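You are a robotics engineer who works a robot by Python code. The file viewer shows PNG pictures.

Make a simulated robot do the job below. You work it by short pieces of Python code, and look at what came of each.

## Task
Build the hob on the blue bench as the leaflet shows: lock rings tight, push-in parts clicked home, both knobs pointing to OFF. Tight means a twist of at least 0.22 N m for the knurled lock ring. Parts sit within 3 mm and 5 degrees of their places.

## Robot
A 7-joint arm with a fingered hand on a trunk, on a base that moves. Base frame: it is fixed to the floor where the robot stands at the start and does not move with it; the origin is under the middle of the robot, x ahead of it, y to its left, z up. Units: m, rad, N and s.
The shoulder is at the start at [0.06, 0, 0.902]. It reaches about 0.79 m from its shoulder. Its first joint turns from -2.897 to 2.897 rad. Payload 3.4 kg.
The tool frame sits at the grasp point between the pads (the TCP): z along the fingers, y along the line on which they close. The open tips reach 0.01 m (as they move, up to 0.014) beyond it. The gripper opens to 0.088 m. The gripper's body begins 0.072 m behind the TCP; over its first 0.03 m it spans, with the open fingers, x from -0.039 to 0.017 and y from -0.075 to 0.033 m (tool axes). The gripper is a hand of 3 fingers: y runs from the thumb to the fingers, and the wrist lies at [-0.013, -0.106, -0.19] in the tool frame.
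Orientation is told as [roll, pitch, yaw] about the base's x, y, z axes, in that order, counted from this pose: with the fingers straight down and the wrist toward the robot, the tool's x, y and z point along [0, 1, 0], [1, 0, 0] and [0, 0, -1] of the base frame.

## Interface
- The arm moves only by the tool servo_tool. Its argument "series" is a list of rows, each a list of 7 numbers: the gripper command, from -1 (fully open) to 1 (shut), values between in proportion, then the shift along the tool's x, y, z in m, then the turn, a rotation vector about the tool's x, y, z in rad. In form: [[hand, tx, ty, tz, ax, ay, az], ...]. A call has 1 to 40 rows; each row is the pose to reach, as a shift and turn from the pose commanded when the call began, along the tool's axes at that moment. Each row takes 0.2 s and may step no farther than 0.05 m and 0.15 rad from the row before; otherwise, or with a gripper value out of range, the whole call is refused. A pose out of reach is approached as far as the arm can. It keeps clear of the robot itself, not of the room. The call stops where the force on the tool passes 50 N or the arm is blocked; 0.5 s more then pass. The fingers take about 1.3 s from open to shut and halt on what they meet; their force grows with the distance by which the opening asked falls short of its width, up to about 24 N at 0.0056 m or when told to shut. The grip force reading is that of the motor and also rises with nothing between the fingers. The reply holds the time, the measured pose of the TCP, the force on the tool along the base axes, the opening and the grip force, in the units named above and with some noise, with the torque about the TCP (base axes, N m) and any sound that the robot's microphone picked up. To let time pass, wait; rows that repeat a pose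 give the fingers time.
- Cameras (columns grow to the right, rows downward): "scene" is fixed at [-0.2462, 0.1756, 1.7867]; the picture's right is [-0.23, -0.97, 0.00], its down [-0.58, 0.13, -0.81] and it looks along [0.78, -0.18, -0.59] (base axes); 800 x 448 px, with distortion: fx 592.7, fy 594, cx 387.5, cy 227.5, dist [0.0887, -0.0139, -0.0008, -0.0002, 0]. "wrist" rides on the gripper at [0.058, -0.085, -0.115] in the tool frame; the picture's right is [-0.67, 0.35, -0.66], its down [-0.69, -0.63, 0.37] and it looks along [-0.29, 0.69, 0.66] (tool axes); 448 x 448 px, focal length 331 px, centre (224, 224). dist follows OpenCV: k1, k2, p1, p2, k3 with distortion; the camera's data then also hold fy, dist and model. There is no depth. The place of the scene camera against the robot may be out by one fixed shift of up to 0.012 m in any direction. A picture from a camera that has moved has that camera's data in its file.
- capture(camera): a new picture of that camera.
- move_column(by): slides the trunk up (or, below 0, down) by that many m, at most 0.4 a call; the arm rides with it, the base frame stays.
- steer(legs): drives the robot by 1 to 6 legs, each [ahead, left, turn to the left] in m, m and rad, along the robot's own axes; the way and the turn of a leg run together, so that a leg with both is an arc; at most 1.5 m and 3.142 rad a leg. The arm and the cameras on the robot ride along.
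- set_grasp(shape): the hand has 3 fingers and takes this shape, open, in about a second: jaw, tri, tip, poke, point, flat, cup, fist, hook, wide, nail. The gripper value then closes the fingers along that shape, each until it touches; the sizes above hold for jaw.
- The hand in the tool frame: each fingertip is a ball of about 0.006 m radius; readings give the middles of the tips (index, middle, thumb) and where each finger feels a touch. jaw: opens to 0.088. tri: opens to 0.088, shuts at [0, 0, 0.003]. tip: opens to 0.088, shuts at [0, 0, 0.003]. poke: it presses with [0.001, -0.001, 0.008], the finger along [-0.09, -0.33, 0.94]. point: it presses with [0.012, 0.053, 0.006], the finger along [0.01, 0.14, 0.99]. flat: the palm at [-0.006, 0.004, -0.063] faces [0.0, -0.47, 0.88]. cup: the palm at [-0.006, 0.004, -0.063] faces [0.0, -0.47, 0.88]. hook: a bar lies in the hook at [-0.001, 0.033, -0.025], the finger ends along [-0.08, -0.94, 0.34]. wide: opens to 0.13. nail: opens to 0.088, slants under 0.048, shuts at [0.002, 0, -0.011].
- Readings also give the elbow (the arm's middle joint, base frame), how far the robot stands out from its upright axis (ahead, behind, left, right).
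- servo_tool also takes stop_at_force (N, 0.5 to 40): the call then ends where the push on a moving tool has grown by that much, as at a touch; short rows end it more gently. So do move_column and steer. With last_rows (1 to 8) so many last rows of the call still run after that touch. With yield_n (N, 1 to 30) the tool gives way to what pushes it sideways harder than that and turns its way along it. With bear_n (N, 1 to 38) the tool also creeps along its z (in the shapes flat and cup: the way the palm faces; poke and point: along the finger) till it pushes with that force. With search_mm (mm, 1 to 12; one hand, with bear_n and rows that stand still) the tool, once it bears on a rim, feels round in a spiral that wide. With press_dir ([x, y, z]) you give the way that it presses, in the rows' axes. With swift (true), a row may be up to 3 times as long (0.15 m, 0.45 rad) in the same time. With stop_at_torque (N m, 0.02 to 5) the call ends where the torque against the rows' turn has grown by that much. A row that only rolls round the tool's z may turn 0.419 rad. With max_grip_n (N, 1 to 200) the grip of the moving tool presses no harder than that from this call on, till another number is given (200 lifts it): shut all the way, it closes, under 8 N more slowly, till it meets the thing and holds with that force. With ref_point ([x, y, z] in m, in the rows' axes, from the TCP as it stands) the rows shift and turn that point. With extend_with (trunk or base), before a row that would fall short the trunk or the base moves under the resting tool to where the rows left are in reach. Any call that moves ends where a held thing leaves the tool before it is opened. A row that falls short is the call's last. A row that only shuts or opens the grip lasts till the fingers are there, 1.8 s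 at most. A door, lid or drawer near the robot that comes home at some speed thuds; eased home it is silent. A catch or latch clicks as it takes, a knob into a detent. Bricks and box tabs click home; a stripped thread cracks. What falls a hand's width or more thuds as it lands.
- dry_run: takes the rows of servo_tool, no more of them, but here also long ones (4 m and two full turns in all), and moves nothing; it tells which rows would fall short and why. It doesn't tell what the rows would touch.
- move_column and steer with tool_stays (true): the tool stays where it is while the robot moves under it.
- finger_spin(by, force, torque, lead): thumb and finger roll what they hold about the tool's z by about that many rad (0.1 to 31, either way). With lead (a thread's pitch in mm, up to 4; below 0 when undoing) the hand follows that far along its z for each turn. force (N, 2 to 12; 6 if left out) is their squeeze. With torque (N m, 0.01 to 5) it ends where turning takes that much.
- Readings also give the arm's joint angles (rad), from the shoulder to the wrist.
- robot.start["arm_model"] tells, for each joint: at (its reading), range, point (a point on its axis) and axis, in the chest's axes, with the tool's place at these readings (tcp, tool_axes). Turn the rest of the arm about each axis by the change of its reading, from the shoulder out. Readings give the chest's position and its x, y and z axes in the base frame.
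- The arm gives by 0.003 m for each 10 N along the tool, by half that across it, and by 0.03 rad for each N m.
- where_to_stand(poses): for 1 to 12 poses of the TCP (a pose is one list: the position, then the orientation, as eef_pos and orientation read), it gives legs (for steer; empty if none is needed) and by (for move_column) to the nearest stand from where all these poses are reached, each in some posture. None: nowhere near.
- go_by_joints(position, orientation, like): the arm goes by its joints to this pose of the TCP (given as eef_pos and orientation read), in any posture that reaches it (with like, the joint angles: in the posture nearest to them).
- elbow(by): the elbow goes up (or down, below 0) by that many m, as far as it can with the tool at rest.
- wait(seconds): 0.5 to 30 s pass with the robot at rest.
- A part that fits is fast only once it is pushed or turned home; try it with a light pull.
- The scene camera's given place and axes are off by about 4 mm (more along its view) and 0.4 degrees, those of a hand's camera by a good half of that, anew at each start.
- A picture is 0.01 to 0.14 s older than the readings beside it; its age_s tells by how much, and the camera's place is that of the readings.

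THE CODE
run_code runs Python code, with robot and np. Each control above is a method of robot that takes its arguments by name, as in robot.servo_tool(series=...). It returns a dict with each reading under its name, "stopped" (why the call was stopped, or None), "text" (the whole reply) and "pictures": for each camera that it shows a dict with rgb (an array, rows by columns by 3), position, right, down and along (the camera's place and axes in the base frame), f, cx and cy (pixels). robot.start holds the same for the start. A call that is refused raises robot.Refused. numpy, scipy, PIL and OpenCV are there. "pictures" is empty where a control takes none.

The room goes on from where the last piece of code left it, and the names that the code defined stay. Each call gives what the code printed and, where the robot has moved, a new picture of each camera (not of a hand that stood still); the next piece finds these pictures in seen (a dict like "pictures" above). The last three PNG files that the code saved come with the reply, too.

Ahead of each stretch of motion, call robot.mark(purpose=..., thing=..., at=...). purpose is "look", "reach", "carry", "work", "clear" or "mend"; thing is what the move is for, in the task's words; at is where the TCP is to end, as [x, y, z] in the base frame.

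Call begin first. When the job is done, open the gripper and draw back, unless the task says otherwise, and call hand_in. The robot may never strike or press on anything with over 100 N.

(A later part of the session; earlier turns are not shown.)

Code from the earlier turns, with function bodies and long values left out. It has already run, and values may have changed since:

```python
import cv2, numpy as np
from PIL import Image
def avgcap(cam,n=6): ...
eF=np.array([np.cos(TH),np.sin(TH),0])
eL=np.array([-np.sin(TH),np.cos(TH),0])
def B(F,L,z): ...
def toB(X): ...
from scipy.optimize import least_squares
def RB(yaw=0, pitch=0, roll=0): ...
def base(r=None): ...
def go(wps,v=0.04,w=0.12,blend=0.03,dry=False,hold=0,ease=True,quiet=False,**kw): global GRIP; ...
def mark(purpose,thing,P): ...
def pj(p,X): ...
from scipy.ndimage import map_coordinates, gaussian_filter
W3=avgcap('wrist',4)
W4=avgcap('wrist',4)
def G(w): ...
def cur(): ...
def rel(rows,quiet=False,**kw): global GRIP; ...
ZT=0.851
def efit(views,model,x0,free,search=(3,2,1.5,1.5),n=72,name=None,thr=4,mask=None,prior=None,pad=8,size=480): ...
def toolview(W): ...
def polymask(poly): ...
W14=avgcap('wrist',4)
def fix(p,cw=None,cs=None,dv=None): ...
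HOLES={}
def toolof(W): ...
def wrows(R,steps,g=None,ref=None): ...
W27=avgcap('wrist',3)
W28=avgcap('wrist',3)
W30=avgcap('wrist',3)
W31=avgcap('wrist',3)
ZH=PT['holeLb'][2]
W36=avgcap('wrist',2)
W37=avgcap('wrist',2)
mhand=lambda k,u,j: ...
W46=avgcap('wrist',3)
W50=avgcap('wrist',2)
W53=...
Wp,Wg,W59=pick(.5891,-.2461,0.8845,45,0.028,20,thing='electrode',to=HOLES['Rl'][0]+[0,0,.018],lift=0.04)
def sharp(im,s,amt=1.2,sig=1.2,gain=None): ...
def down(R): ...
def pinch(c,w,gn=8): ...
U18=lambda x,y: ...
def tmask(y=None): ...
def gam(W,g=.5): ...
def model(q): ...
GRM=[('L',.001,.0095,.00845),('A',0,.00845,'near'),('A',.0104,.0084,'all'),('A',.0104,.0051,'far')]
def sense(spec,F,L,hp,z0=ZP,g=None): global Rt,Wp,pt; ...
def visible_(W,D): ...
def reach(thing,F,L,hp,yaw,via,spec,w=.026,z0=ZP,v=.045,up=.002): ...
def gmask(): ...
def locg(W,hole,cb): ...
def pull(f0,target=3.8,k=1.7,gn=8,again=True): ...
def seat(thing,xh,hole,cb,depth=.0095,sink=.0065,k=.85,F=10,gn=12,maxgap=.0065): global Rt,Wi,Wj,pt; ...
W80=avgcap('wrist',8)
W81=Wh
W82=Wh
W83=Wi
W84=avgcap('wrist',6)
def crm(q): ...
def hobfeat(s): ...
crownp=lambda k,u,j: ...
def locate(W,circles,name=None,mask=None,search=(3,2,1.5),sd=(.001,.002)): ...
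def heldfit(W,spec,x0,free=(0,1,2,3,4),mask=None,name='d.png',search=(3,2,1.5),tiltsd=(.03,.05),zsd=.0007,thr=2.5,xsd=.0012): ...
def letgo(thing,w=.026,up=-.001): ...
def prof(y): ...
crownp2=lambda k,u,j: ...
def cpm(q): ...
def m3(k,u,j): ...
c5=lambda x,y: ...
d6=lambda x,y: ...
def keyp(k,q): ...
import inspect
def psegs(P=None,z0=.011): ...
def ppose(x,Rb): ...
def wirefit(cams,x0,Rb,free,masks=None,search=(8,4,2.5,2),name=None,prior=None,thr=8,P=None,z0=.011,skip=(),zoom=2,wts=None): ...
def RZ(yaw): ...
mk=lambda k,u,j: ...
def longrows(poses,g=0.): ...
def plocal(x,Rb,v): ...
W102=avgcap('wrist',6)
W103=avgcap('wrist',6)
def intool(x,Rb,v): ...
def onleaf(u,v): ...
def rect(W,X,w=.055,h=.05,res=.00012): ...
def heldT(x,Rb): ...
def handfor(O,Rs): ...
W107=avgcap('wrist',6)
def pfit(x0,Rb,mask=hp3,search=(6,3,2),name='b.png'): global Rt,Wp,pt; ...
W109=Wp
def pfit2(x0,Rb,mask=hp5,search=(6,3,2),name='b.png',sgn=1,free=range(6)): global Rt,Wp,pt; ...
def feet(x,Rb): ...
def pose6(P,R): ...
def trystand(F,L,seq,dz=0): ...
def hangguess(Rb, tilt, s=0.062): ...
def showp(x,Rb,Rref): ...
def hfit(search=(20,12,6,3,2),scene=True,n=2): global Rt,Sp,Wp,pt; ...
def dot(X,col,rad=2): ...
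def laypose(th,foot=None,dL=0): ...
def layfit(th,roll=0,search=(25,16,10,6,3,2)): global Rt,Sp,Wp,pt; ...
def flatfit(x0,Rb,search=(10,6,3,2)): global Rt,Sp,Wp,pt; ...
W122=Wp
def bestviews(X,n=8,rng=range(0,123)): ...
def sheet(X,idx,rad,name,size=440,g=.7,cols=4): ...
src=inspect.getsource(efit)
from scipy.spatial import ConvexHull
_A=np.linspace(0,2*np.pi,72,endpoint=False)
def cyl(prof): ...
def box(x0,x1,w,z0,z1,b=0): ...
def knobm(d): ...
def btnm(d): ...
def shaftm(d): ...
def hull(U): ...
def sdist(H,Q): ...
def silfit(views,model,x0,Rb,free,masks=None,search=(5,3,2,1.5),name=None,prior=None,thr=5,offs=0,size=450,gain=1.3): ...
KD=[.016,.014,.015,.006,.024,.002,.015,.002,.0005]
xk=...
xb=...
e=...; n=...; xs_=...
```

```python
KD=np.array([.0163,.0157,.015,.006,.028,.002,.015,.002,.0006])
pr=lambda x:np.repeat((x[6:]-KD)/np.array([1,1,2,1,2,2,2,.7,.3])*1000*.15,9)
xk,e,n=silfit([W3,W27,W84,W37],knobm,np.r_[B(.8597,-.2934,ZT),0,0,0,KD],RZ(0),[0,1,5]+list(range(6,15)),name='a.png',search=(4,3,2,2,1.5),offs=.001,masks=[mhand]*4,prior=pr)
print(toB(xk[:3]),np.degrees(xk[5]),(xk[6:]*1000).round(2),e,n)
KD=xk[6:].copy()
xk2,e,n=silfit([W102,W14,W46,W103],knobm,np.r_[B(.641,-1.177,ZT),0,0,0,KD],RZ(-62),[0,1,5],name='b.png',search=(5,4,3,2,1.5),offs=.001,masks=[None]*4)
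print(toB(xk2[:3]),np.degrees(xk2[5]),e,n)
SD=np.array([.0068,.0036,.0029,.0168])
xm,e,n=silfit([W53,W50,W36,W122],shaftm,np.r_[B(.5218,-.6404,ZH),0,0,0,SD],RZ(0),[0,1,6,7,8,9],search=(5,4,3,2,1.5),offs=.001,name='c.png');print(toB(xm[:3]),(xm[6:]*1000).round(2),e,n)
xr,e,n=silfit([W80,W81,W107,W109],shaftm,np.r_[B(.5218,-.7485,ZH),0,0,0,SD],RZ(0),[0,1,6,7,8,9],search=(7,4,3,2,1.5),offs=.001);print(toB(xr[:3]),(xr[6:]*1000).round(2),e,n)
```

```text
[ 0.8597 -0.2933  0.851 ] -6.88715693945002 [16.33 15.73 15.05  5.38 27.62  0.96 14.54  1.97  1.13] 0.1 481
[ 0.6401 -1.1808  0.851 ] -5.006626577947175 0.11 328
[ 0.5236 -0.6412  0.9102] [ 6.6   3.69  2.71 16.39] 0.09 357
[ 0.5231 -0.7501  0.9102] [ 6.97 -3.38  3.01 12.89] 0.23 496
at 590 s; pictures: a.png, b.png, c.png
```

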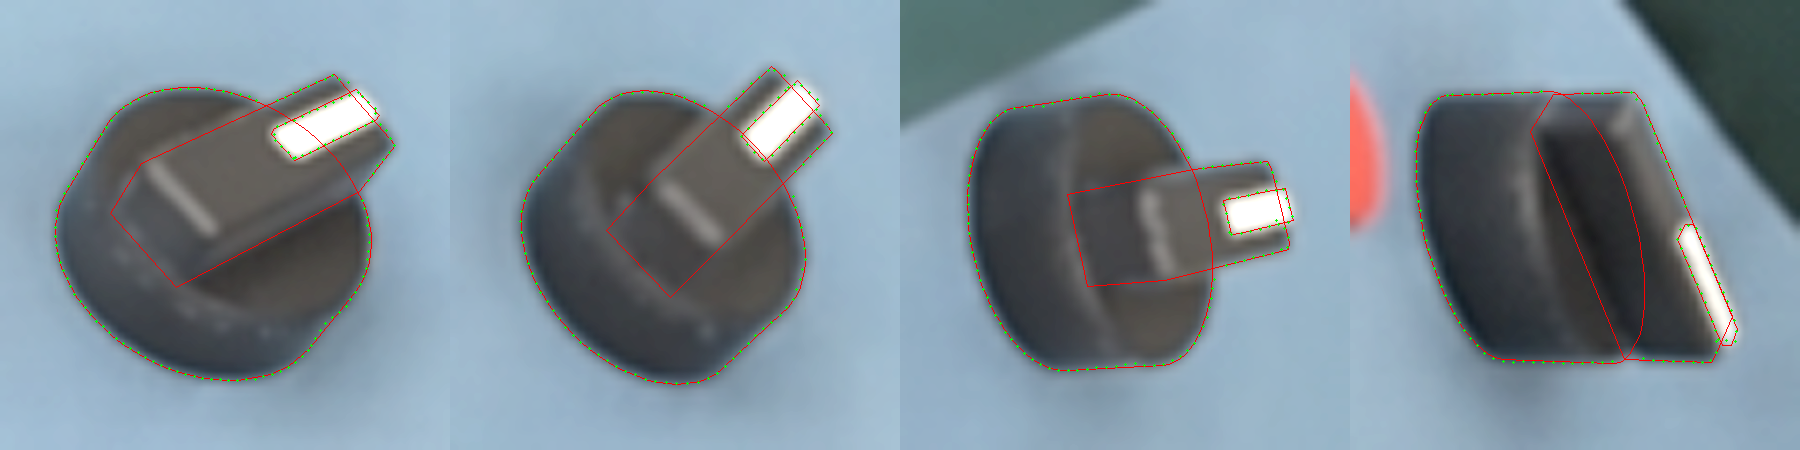

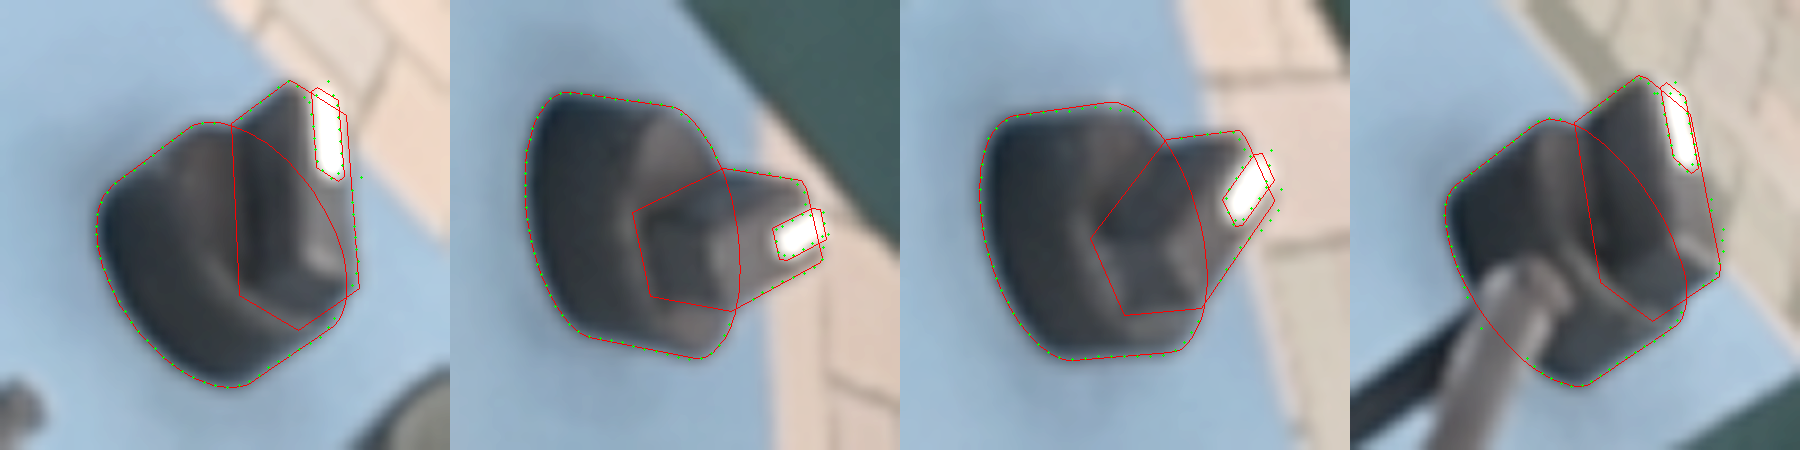

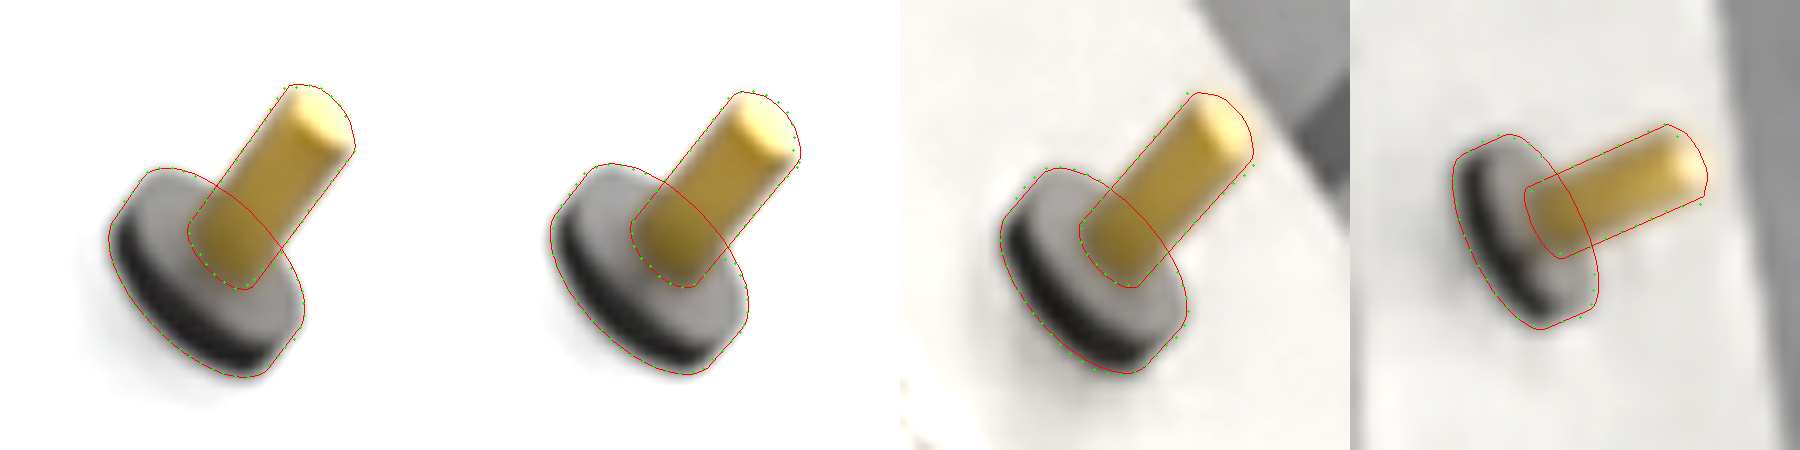

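```python
def toprect(W,X,w=.04,res=.00012,z=ZH):
    a=np.arange(w,-w,-res);A,Bb=np.meshgrid(a,a);P=X+Bb[...,None]*eF+A[...,None]*eL
    U=pj(fix(W),P.reshape(-1,3)).reshape(*A.shape,2).astype(np.float32);im=np.clip(cv2.remap(W['rgb'],U[...,0],U[...,1],cv2.INTER_CUBIC)*1.3,0,255).astype(np.uint8)
    cv2.line(im,(len(a)//2,0),(len(a)//2,len(a)),(0,255,0),1);return im
Image.fromarray(np.hstack([toprect(W82,B(.545,-.5323,ZH)),toprect(W81,B(.545,-.7485,ZH))])).save('a.png')
bt=B(.8167,-.3452,.8635);sM=B(.5225,-.6404,.926);k1=B(.8597,-.2933,.865);sL=B(.522,-.5323,.927);sR=B(.522,-.7485,.927);k2=B(.6401,-1.1808,.865);U=np.array([0,0,1.])
c,h=base()
for y in (0,-20,-45):
    print('button',y,trystand(c[0],c[1],[(bt+U*.1,RB(-70)),(bt,RB(-70)),(bt+U*.15,RB(-60)),(sM+U*.07,RB(y)),(sM,RB(y)),(sM+U*.08,RB(y)),(k1+U*.1,RB(-52)),(k1,RB(-52))]))
for F,L in [(.15,-.78),(.18,-.80),(.12,-.78),(.18,-.86),(.15,-.86)]:
    print(F,L,trystand(F,L,[(sL+U*.08,RB(-45)),(sL,RB(-45)),(sL+U*.08,RB(-45)),(k2+U*.13,RB(-112)),(k2,RB(-112)),(k2+U*.14,RB(-100)),(sR+U*.07,RB(-45)),(sR,RB(-45))]))
```

```text
button 0 every row is in reach
button -20 every row is in reach
button -45 every row is in reach
0.15 -0.78 would fall short: row 5 (row 5: the arm is stretched; short by 0.007 m and 0.017 rad; another posture of the arm reaches the last pose; with extend_with the robot looks for a place from which the rows are in reach)
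0.18 -0.8 every row is in reach
0.12 -0.78 would fall short: row 5, 6, 7 (row 5: the arm is stretched; short by 0.039 m and 0.07 rad; another posture of the arm reaches the last pose; with extend_with the robot looks for a place from which the rows are in reach)
0.18 -0.86 every row is in reach
0.15 -0.86 every row is in reach
at 590 s; pictures: scene, wrist, a.png
```

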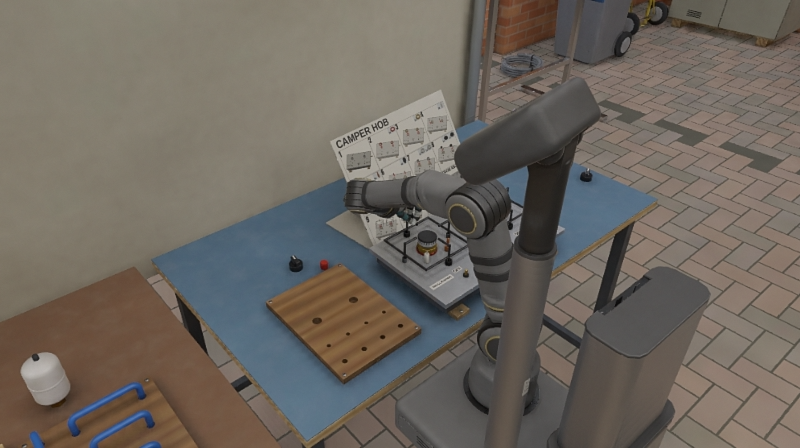

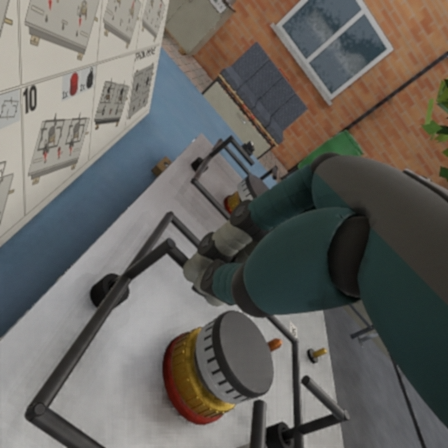

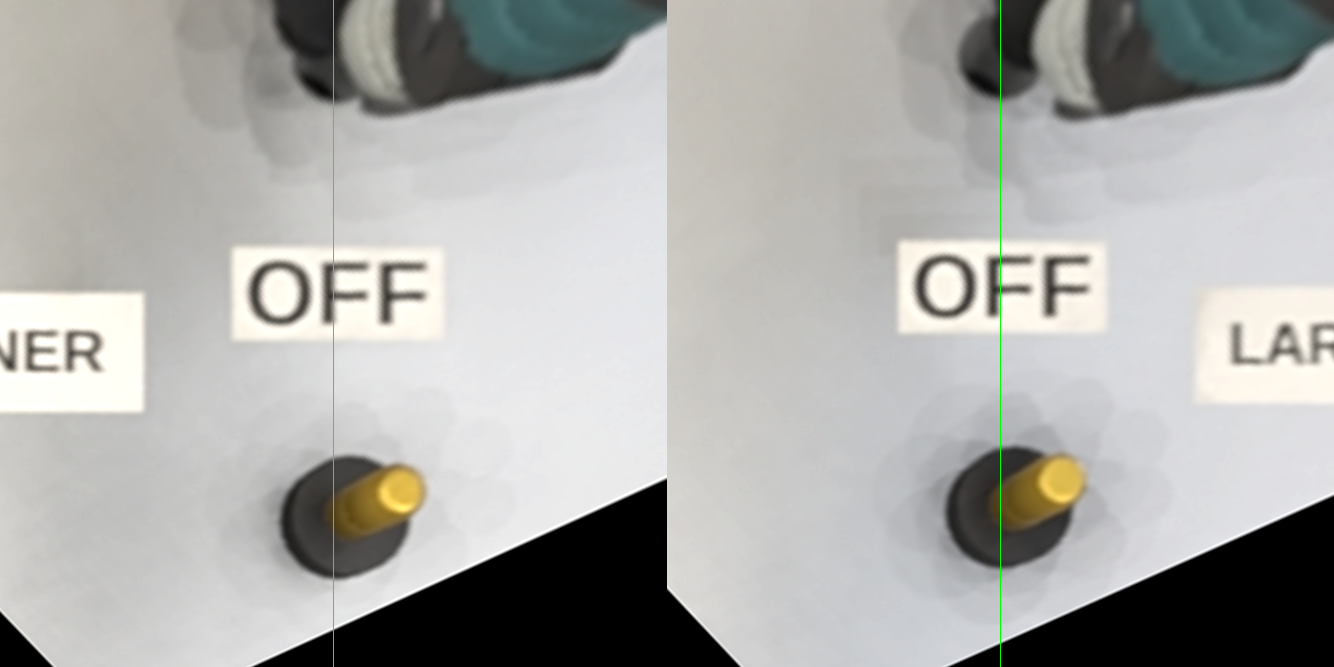

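```python
BD=xb[6:].copy();p,R=cur()
mark('clear','pan support',p+B(0,.01,.03))
PT3=np.array([0,-.0003,.003]);Rg=RB(-70);HB=.0095
Pg=B(.8167,-.3452,ZT+HB)-Rg@PT3
r=go([(p+B(0,.012,.012),R),(p+B(0,.03,.04),R)],v=.02,blend=.01,quiet=True,ease=False,max_grip_n=200) if False else None
mark('reach','red button',Pg)
r=go([(p+B(0,.012,.016),R),(p+B(.01,.05,.045),R,G(.01)),(B(.79,-.36,.97),RB(-72,-4),G(.04)),(Pg+[0,0,.04],Rg),(Pg+[0,0,.003],Rg)],v=.035,blend=.025,hold=1,max_grip_n=200)
def tmask3(op=None):
    # thumb and hand outline for the present opening
    return tmask()
W123=avgcap('wrist',6);pt,Rt=toolof(W123);print(r['fingertips'])
Image.fromarray(sharp(W123['rgb'],2)).save('a.png')
x,e,n=silfit([W123],btnm,np.r_[B(.8167,-.3452,ZT),0,0,0,BD],RZ(0),[0,1],masks=[tmask()],name='b.png',search=(7,4,3,2),size=700);print(toB(x[:3]),e,n,(Rt.T@(x[:3]+[0,0,HB]-pt)*1000).round(2))
```

```text
t 592.8 stop None | FLz [ 0.8167 -0.3446  0.8667] rpy [ -0.1   0.  -69.8] | f [-1.3  0.6  0.4] tq [0.02, 0.0, 0.01] | open 0.0383 gf 0.1 | q [-0.42  0.7  -0.11  1.31 -0.62  1.19  1.81]
   > joints allow a turn about the tool's z of: [0.698, -3.142]
[[0.0072, 0.0247, 0.003], [-0.0068, 0.026, 0.0036], [-0.0001, -0.026, 0.0028]]
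[ 0.8164 -0.3458  0.851 ] 0.22 123 [-0.25  0.95  6.94]
at 593 s; pictures: scene, wrist, a.png, b.png
```

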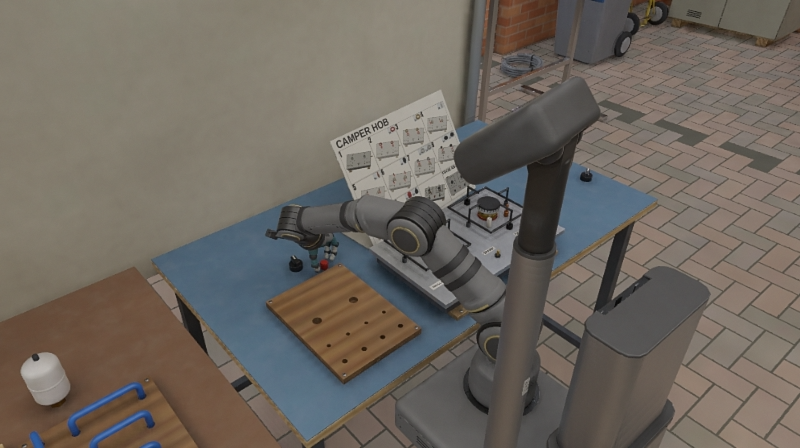

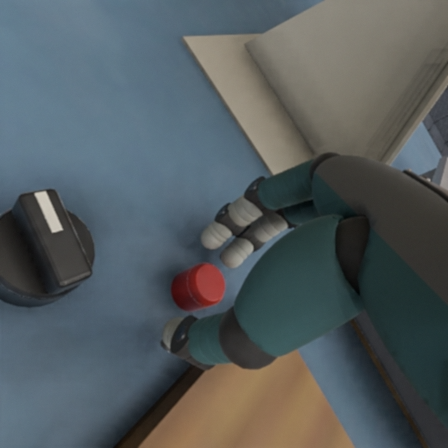

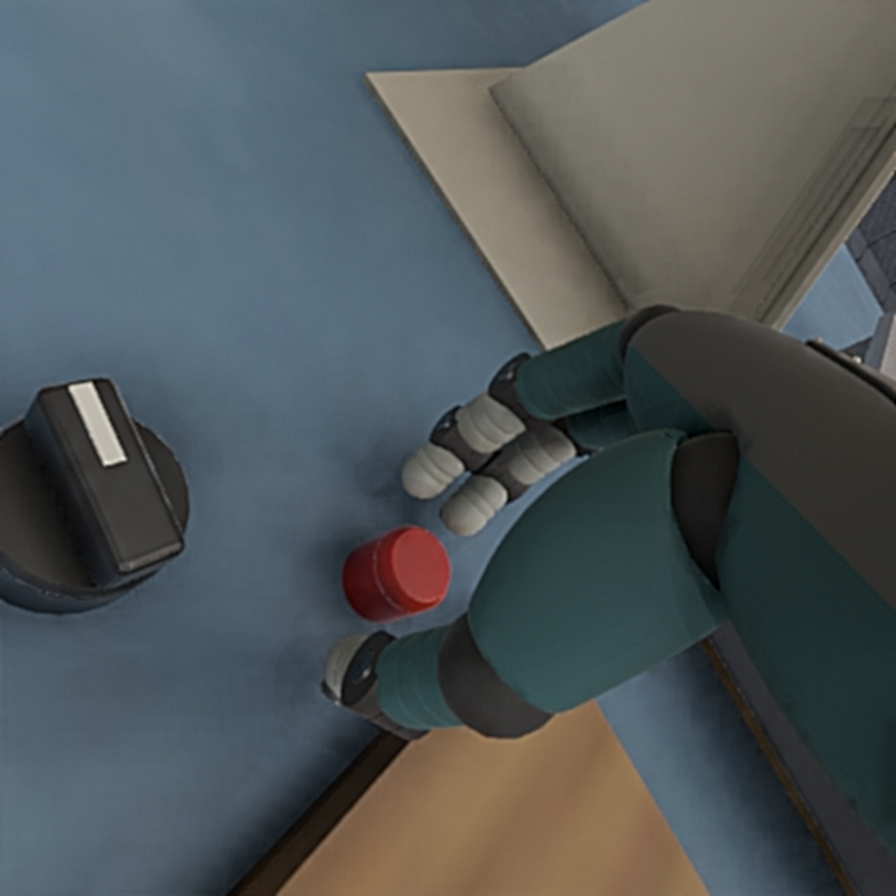

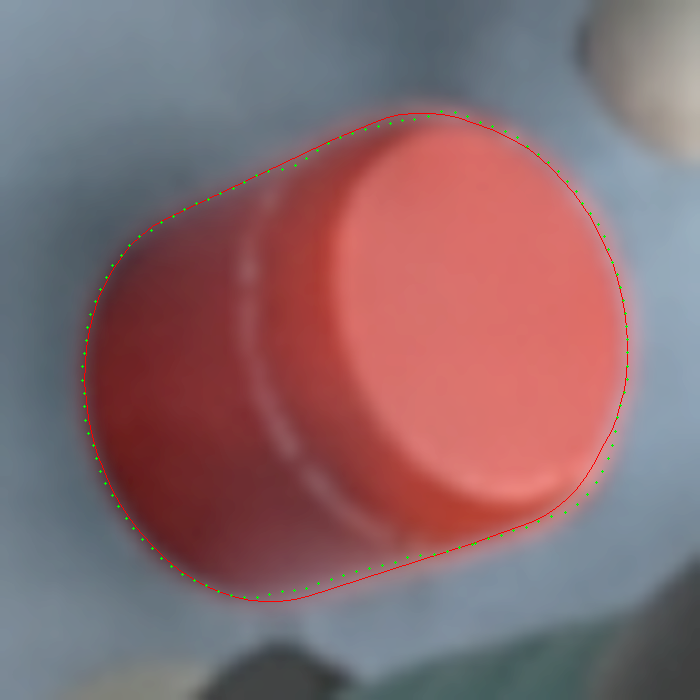

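```python
def btnm(d):
    r,h,r2,h2=d;return [[cyl([(0,r-.0003),(.0003,r),(h2,r),(h-.001,r2),(h-.0003,r2-.0003),(h,r2-.001)])]]
x,e,n=silfit([W123,W4,W28],btnm,np.r_[x[:6],.0095,.0175,.009,.013],RZ(0),[0,1,6,7,8],masks=[tmask(),None,None],name='b.png',search=(3,2,1.5),offs=.001);print(toB(x[:3]),x[6:]*1000,e,n);BD=x[6:].copy()
x,e,n=silfit([W123],btnm,x,RZ(0),[0,1],masks=[tmask()],search=(3,2));c=Rt.T@(x[:3]+[0,0,HB]-pt)-PT3;print(e,c*1000)
xk1,e,n=silfit([W123],knobm,np.r_[B(.8597,-.2933,ZT),0,0,0,KD],RZ(-6.9),[0,1,5],search=(5,3,2),name='c.png',size=700);print('knob',toB(xk1[:3]),np.degrees(xk1[5]),e,n)
r=pinch(c-[0,0,.0004],.028,gn=12);print(r.get('touch'))
W124=avgcap('wrist',6);pt,Rt=toolof(W124);Image.fromarray(sharp(W124['rgb'][200:380,130:310],5)).save('a.png')
```

```text
[ 0.8165 -0.3452  0.851 ] [ 9.4771 17.5466  9.5347 13.    ] 0.1 294
0.11 [-0.1069  1.0378  3.9394]
knob [ 0.86   -0.2933  0.851 ] 0.4897645488860632 0.28 213
t 594.8 stop None | FLz [ 0.8166 -0.3453  0.8639] rpy [ -0.1   0.  -69.8] | f [ 0.6 -0.3  0.6] tq [0.02, 0.0, 0.02] | open 0.0126 gf 8.4 | q [-0.42  0.71 -0.12  1.32 -0.62  1.18  1.82]
   > mean force: [0.14, -0.17, 0.12]
   > touch: [[0.0062, 0.0072, 0.0039], [-0.0063, 0.0083, 0.003], [-0.0007, -0.0098, 0.002]]
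   > joints allow a turn about the tool's z of: [0.698, -3.142]
[[0.0074, 0.0096, 0.0032], [-0.0075, 0.0122, 0.0028], [0.0007, -0.0136, 0.0026]]
[[0.0062, 0.0072, 0.0039], [-0.0063, 0.0083, 0.003], [-0.0007, -0.0098, 0.002]]
at 595 s; pictures: scene, wrist, b.png, c.png, a.png
```

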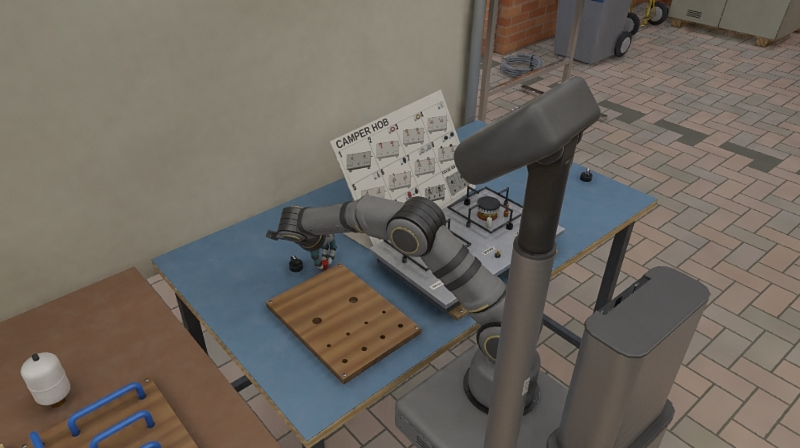

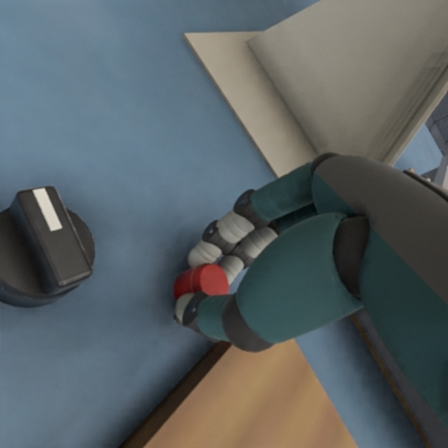

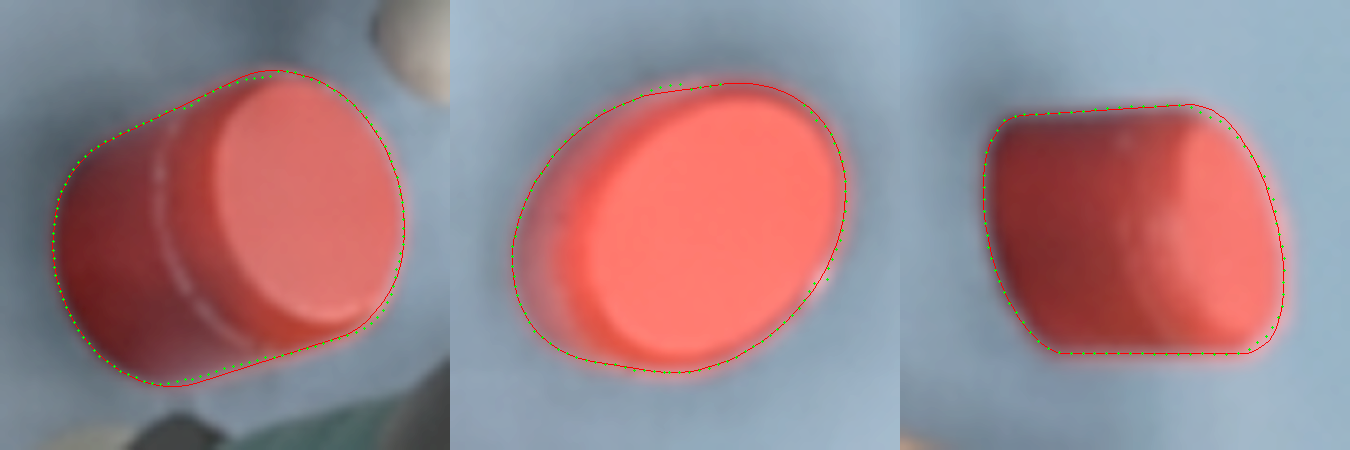

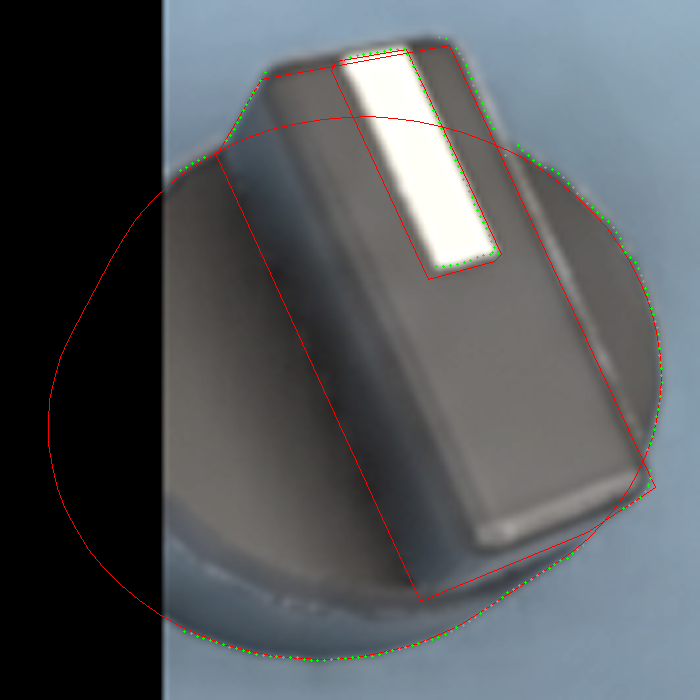

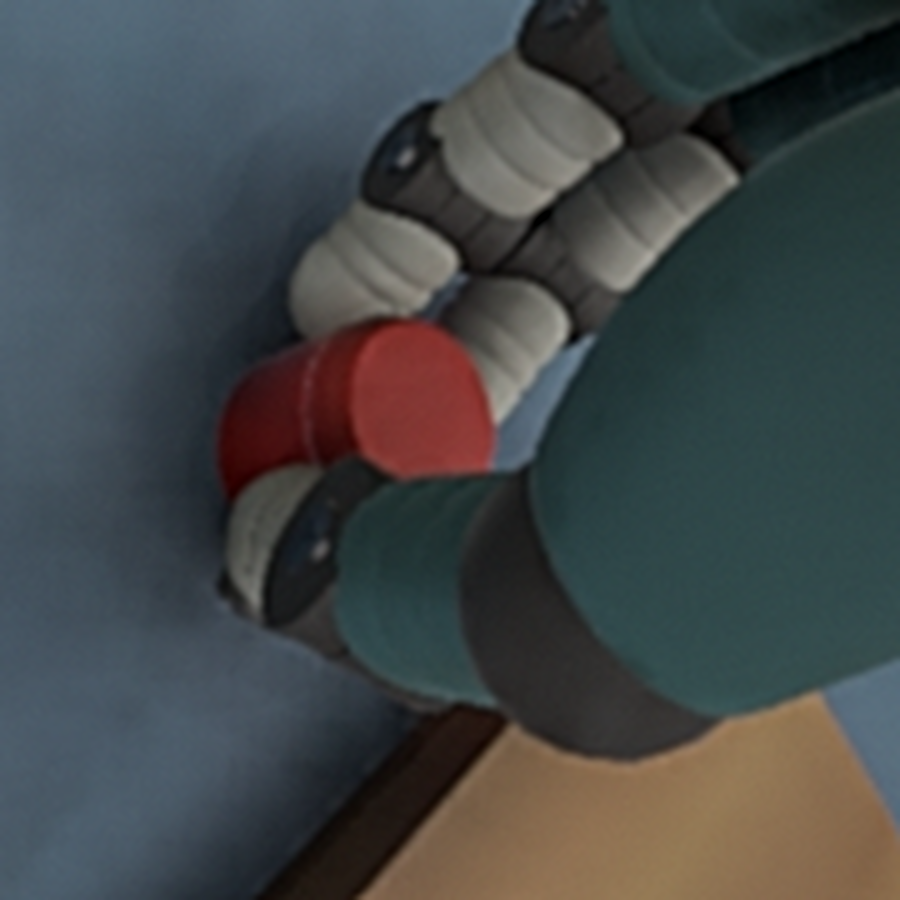

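```python
RT=np.diag([1.,-1,-1])  # part axes in the tool frame: z up
def thumbmask():
    return tmask()
def held(W,model,x0,free,Rb=RT,name='b.png',search=(3,2,1.5),tilt=.03,zsd=.0007,mask=None):
    x0=np.array(x0,float)
    pr=lambda x:np.repeat(np.r_[(x[3:5]-x0[3:5])/tilt,(x[2]-x0[2])/zsd]*.3,4)
    x,e,n=silfit([toolview(W)],model,x0,Rb,free,masks=[mask or tmask()],name=name,search=search,prior=pr,size=700)
    print('held',(x[:3]*1000).round(2),'rot',np.degrees(x[3:6]).round(1),e,n);return x
x,e,n=silfit([W124],btnm,x,RZ(0),[0,1],masks=[tmask()],search=(4,3,2));xb0=np.r_[Rt.T@(x[:3]-pt),0,0,0,BD];print(e,xb0[:3]*1000)
SM=B(.5222,-.6404,ZH);Rp=RB(-45)
Ph=SM+[0,0,.0168+.016]-Rp@xb0[:3]
mark('carry','red button',SM+[0,0,.0037]-Rp@xb0[:3])
p,R=cur()
r=go([(p+[0,0,.04],R),(B(.74,-.39,1.0),RB(-65)),(B(.56,-.60,1.0),Rp),(Ph+[0,0,.025],Rp),(Ph,Rp)],v=.035,blend=.03,hold=1);print(r['fingertips'],r.get('touch'))
W125=avgcap('wrist',6);pt,Rt=toolof(W125)
xh=held(W125,btnm,xb0,range(5))
Image.fromarray(sharp(W125['rgb'],2)).save('a.png')
```

```text
0.11 [ 0.279  -1.0321 12.4543]
t 599.7 stop None | FLz [ 0.5214 -0.6394  0.9548] rpy [ -0.1  -0.3 -45.4] | f [ 0.6 -0.4 -0.3] tq [0.01, -0.01, 0.01] | open 0.0122 gf 8.3 | q [ 0.46 -0.55 -0.32  2.46 -0.31  0.57  0.2 ]
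   > touch: [[0.0061, 0.0066, 0.0025], [-0.0069, 0.0076, 0.0034], [-0.0011, -0.0103, 0.0026]]
   > joints allow a turn about the tool's z of: [2.793, 0.0]
[[0.0074, 0.0096, 0.0032], [-0.0082, 0.0113, 0.0031], [0.0007, -0.0136, 0.0026]] [[0.0061, 0.0066, 0.0025], [-0.0069, 0.0076, 0.0034], [-0.0011, -0.0103, 0.0026]]
held [-0.92 -0.34 12.69] rot [-1.2 -0.6  0. ] 0.1 70
at 600 s; pictures: scene, wrist, b.png, a.png
```

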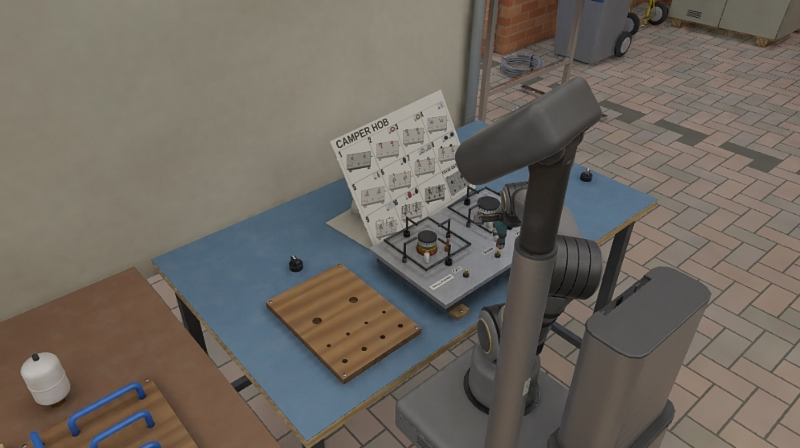

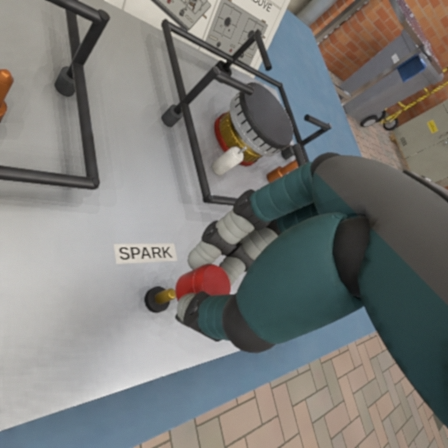

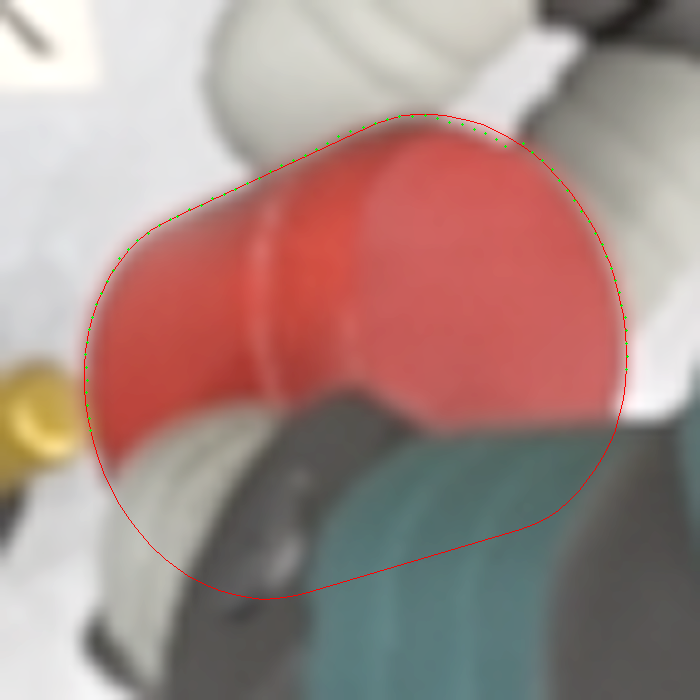

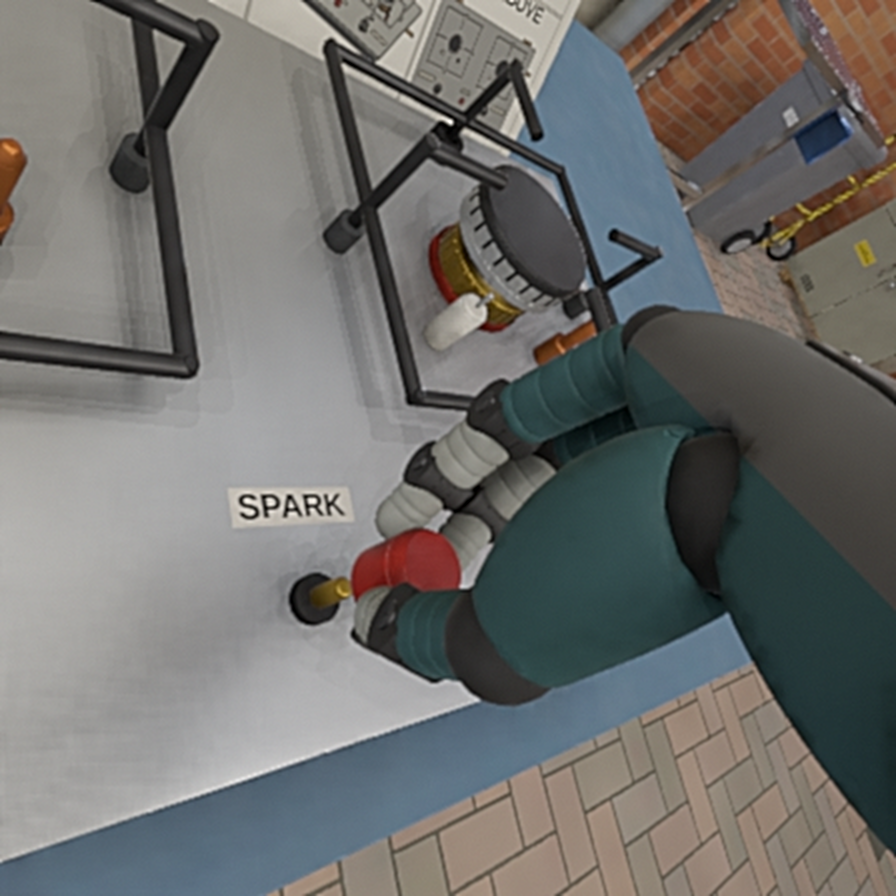

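```python
SD=np.array([.0068,.0036,.0029,.0167])
hp7=polymask([(170,300),(174,270),(186,250),(235,190),(312,150),(448,150),(448,448),(365,312),(275,352),(215,338),(180,325)])
def supz(W,which=('L','R'),mask=hp7):
    out={}
    for s in which:
        c=(HOLES[s+'f'][0]+HOLES[s+'b'][0])/2
        x,e,n=wirefit([W],np.r_[c,0,0,0],RZ(-90),(0,1,2,5),masks=[mask],search=(7,4,3,2));out[s]=x;print('support',s,(toB(x[:3]-c)*1000).round(2),np.degrees(x[5]).round(2),e,n)
    return out
sp=supz(W125)
for dz in (0,.001):
    x,e,n=silfit([W125],shaftm,np.r_[SM+[0,0,dz],0,0,0,SD],RZ(0),[0,1],masks=[hp7],search=(6,4,2),name='c.png',size=600);print(dz,toB(x[:3]),e,n)
x,e,n=silfit([W125],shaftm,x,RZ(0),[0,1,2],masks=[hp7],search=(2,));print(toB(x[:3]),e,n)
for fr in ([0,1],[0,1,2],[0,1,3,4]): xx=held(W125,btnm,xb0,fr,zsd=.01,tilt=.1)
```

```text
support L [ 1.72 -1.15  1.07] -0.2 0.1 [47]
support R [1.05 0.93 1.  ] 0.23 0.1 [145]
0 [ 0.5245 -0.6404  0.9102] 0.21 87
0.001 [ 0.5243 -0.6398  0.9112] 0.29 85
[ 0.5248 -0.6417  0.9081] 0.11 85
held [-0.75 -0.72 12.45] rot [0. 0. 0.] 0.1 71
held [-0.99 -0.27 13.  ] rot [0. 0. 0.] 0.07 70
held [-0.99 -0.19 12.45] rot [-3.6 -2.   0. ] 0.1 70
at 600 s; pictures: c.png, b.png
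```

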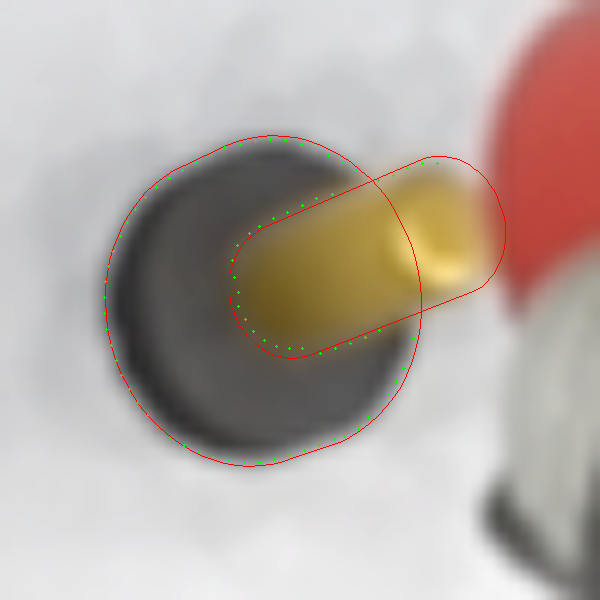

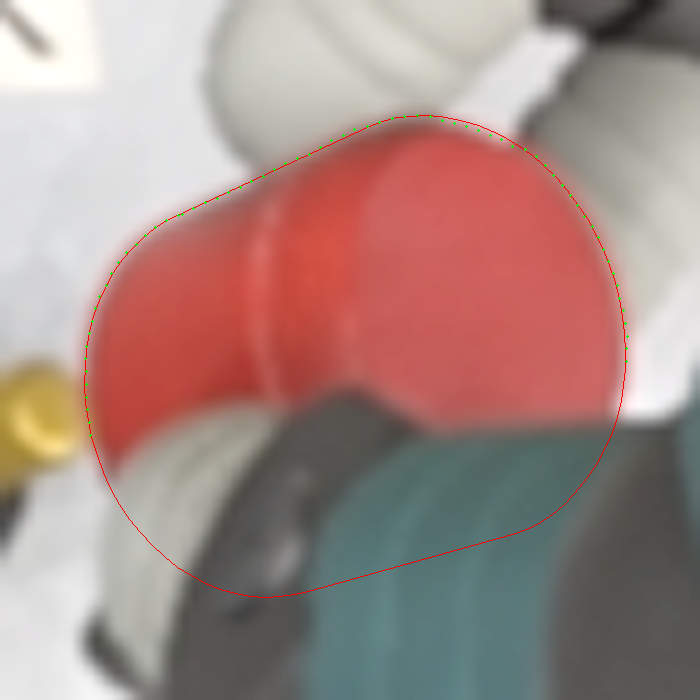

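```python
xh=np.r_[-.0009,-.00045,.0127,np.radians([-.6,-.3,0]),BD]
Sx=B(.5245,-.6404,ZH)
def align(xh,Sx,gap,yaw=None,k=1.,fr=(.35,.7,.92,1,1)):
    """rows: part's bottom middle to gap above the shaft top, axis upright, optional pointer yaw"""
    Rw=Rt@ppose(xh,RT if len(xh)<12 else RTK);o=pt+Rt@xh[:3];e=toB(o-(Sx+[0,0,SD[3]]));rv=np.cross(toB(Rw[:,2]),[0,0,1.])*k
    if yaw is not None:
        v=toB(Rw[:,0]);ya=np.arctan2(v[1],v[0]);rv[2]=np.radians(yaw)-ya
    print('bottom from shaft top',(e*1000).round(2),'turn',np.degrees(rv).round(1))
    return wrows(Rt,[(-e[0]*min(1,t*1.3),-e[1]*min(1,t*1.3),(gap-e[2])*t,rv*min(1,t*1.3)) for t in fr],ref=o-pt),e
rows,e=align(xh,Sx,.002);r=rel(rows)
def seeshaft(Sx,mask,name='c.png'):
    global pt,Rt,Wp
    Wp=avgcap('wrist',6);pt,Rt=toolof(Wp)
    x,e,n=silfit([Wp],shaftm,np.r_[Sx,0,0,0,SD],RZ(0),[0,1],masks=[mask],search=(6,4,2),name=name,size=600);print('shaft',toB(x[:3]),e,n);return x[:3]
Sx2=seeshaft(Sx,hp7);sp2=supz(Wp)
xh2=held(Wp,btnm,xh,[0,1]);rows,e=align(xh2,Sx2,0)
```

```text
bottom from shaft top [-3.29 -0.15 14.93] turn [ 0.9  0.3 -0. ]
t 600.8 stop None | FLz [ 0.5248 -0.64    0.9446] rpy [  0.2   0.6 -45.4] | f [-0.7 -0.2  0.2] tq [-0.02, 0.0, 0.05] | open 0.0121 gf 8.5 | q [ 0.45 -0.51 -0.34  2.47 -0.3   0.53  0.19]
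   > touch: [[0.006, 0.0058, 0.0031], [-0.0077, 0.0076, 0.0032], [-0.0012, -0.0086, 0.002]]
   > joints allow a turn about the tool's z of: [2.793, -0.175]
shaft [ 0.5238 -0.6409  0.9102] 0.13 48
support L [ 1.24 -1.1   1.7 ] -0.19 0.1 [43]
support R [0.5  1.01 1.82] 0.22 0.1 [138]
held [-0.92 -0.43 12.7 ] rot [-0.6 -0.3  0. ] 0.17 66
bottom from shaft top [-0.79  0.42  3.79] turn [-0.2 -0.   0. ]
at 601 s; pictures: scene, wrist, c.png, b.png
```

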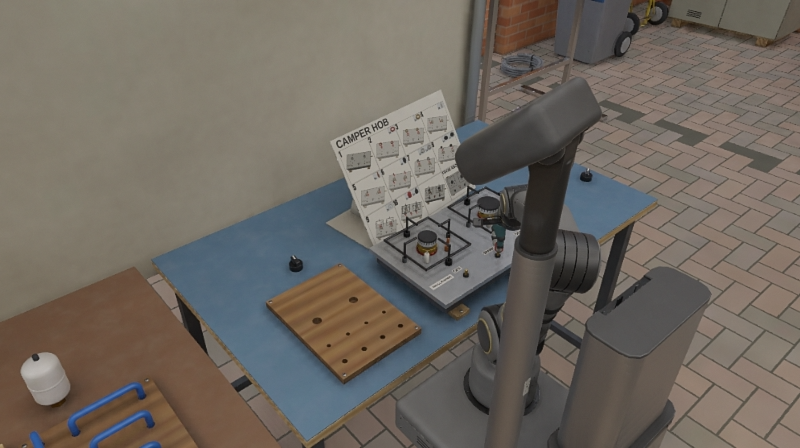

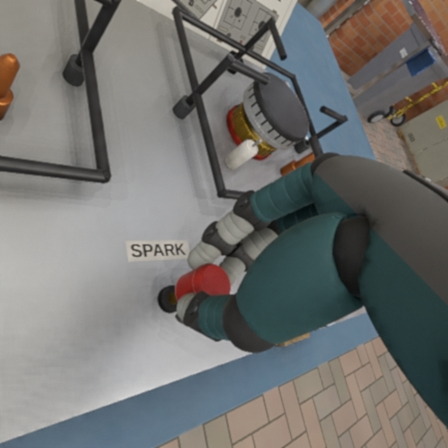

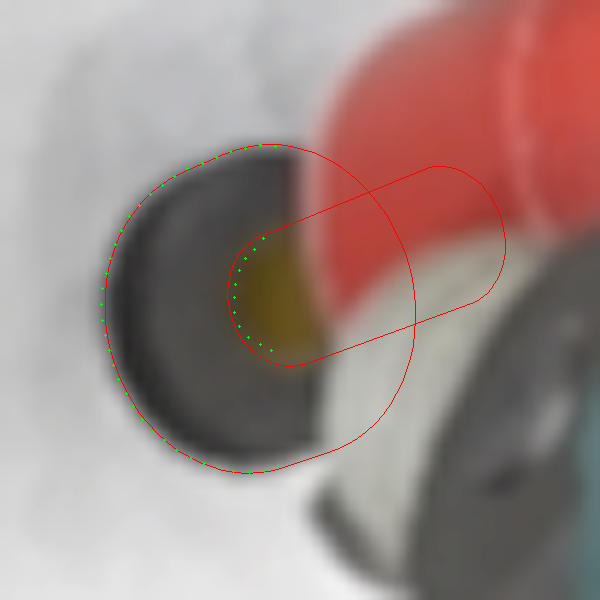

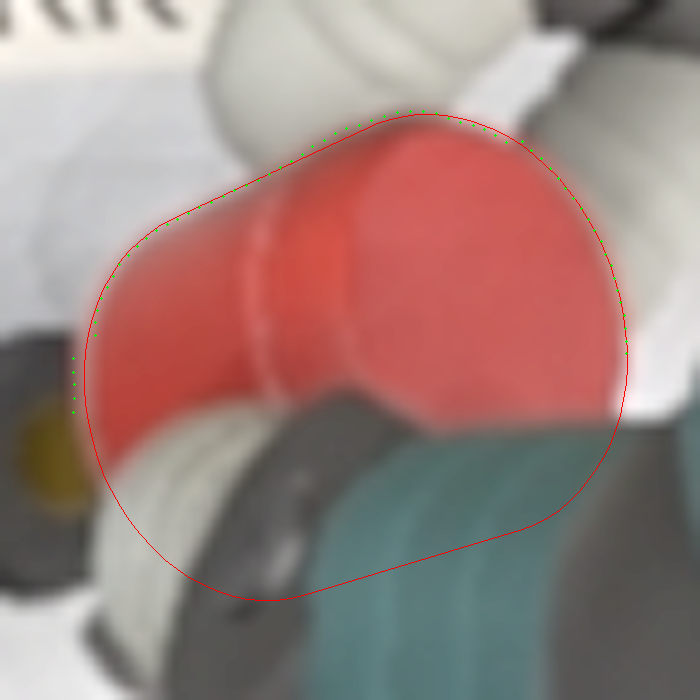

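```python
mark('work','red button',cur()[0]-[0,0,.016])
steps=[(.0007,-.0001,-.001)]+[(.0007,-.0001,-z_) for z_ in np.arange(.003,.0171,.002)]
r=rel(wrows(Rt,steps),stop_at_force=3);print(r['fingertips'])
def where(xh,model,free=(0,1),Rb=RT,Sx=None):
    global pt,Rt,Wp
    Wp=avgcap('wrist',5);pt,Rt=toolof(Wp);x=held(Wp,model,xh,free,Rb=Rb)
    Rw=Rt@ppose(x,Rb);v=toB(Rw[:,0]);print('bottom from shaft foot',(toB(pt+Rt@x[:3]-Sx)*1000).round(2),'lean',np.degrees(toB(Rw[:,2])[:2]).round(1),'pointer',np.degrees(np.arctan2(v[1],v[0])).round(1));return x
xh3=where(xh,btnm,range(5),Sx=B(.5237,-.6404,ZH+.0007));sp3=supz(Wp)
```

```text
t 603.5 stop stopped in row 9: the force on the tool changed by as much as was asked; the commanded pose now lies on the row's line, as far along as the tool got | FLz [ 0.5247 -0.6398  0.9276] rpy [  0.2   0.6 -45.4] | f [ 0.5  0.4 -0.4] tq [-0.03, -0.03, 0.03] | open 0.0115 gf 10.8 | q [ 0.46 -0.48 -0.35  2.5  -0.3   0.47  0.2 ]
   > touch: [[0.0043, 0.0055, 0.0027], [-0.007, 0.0078, 0.0032], [-0.0014, -0.0098, 0.0021]]
   > joints allow a turn about the tool's z of: [2.793, -0.175]
   > heard: snap
   > stopped in row 9: the force on the tool changed by as much as was asked; the commanded pose now lies on the row's line, as far along as the tool got
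[[0.0069, 0.0087, 0.0032], [-0.0081, 0.0115, 0.0026], [0.0004, -0.0136, 0.0019]]
held [-0.97 -0.26 12.92] rot [-2.5 -1.   0. ] 0.1 70
bottom from shaft foot [-0.23 -0.6   3.86] lean [-0.7  1.7] pointer 44.6
support L [ 1.03 -2.03  1.29] -0.2 0.1 [35]
support R [0.24 0.16 1.56] 0.25 0.1 [131]
at 603 s; pictures: scene, wrist, b.png
```

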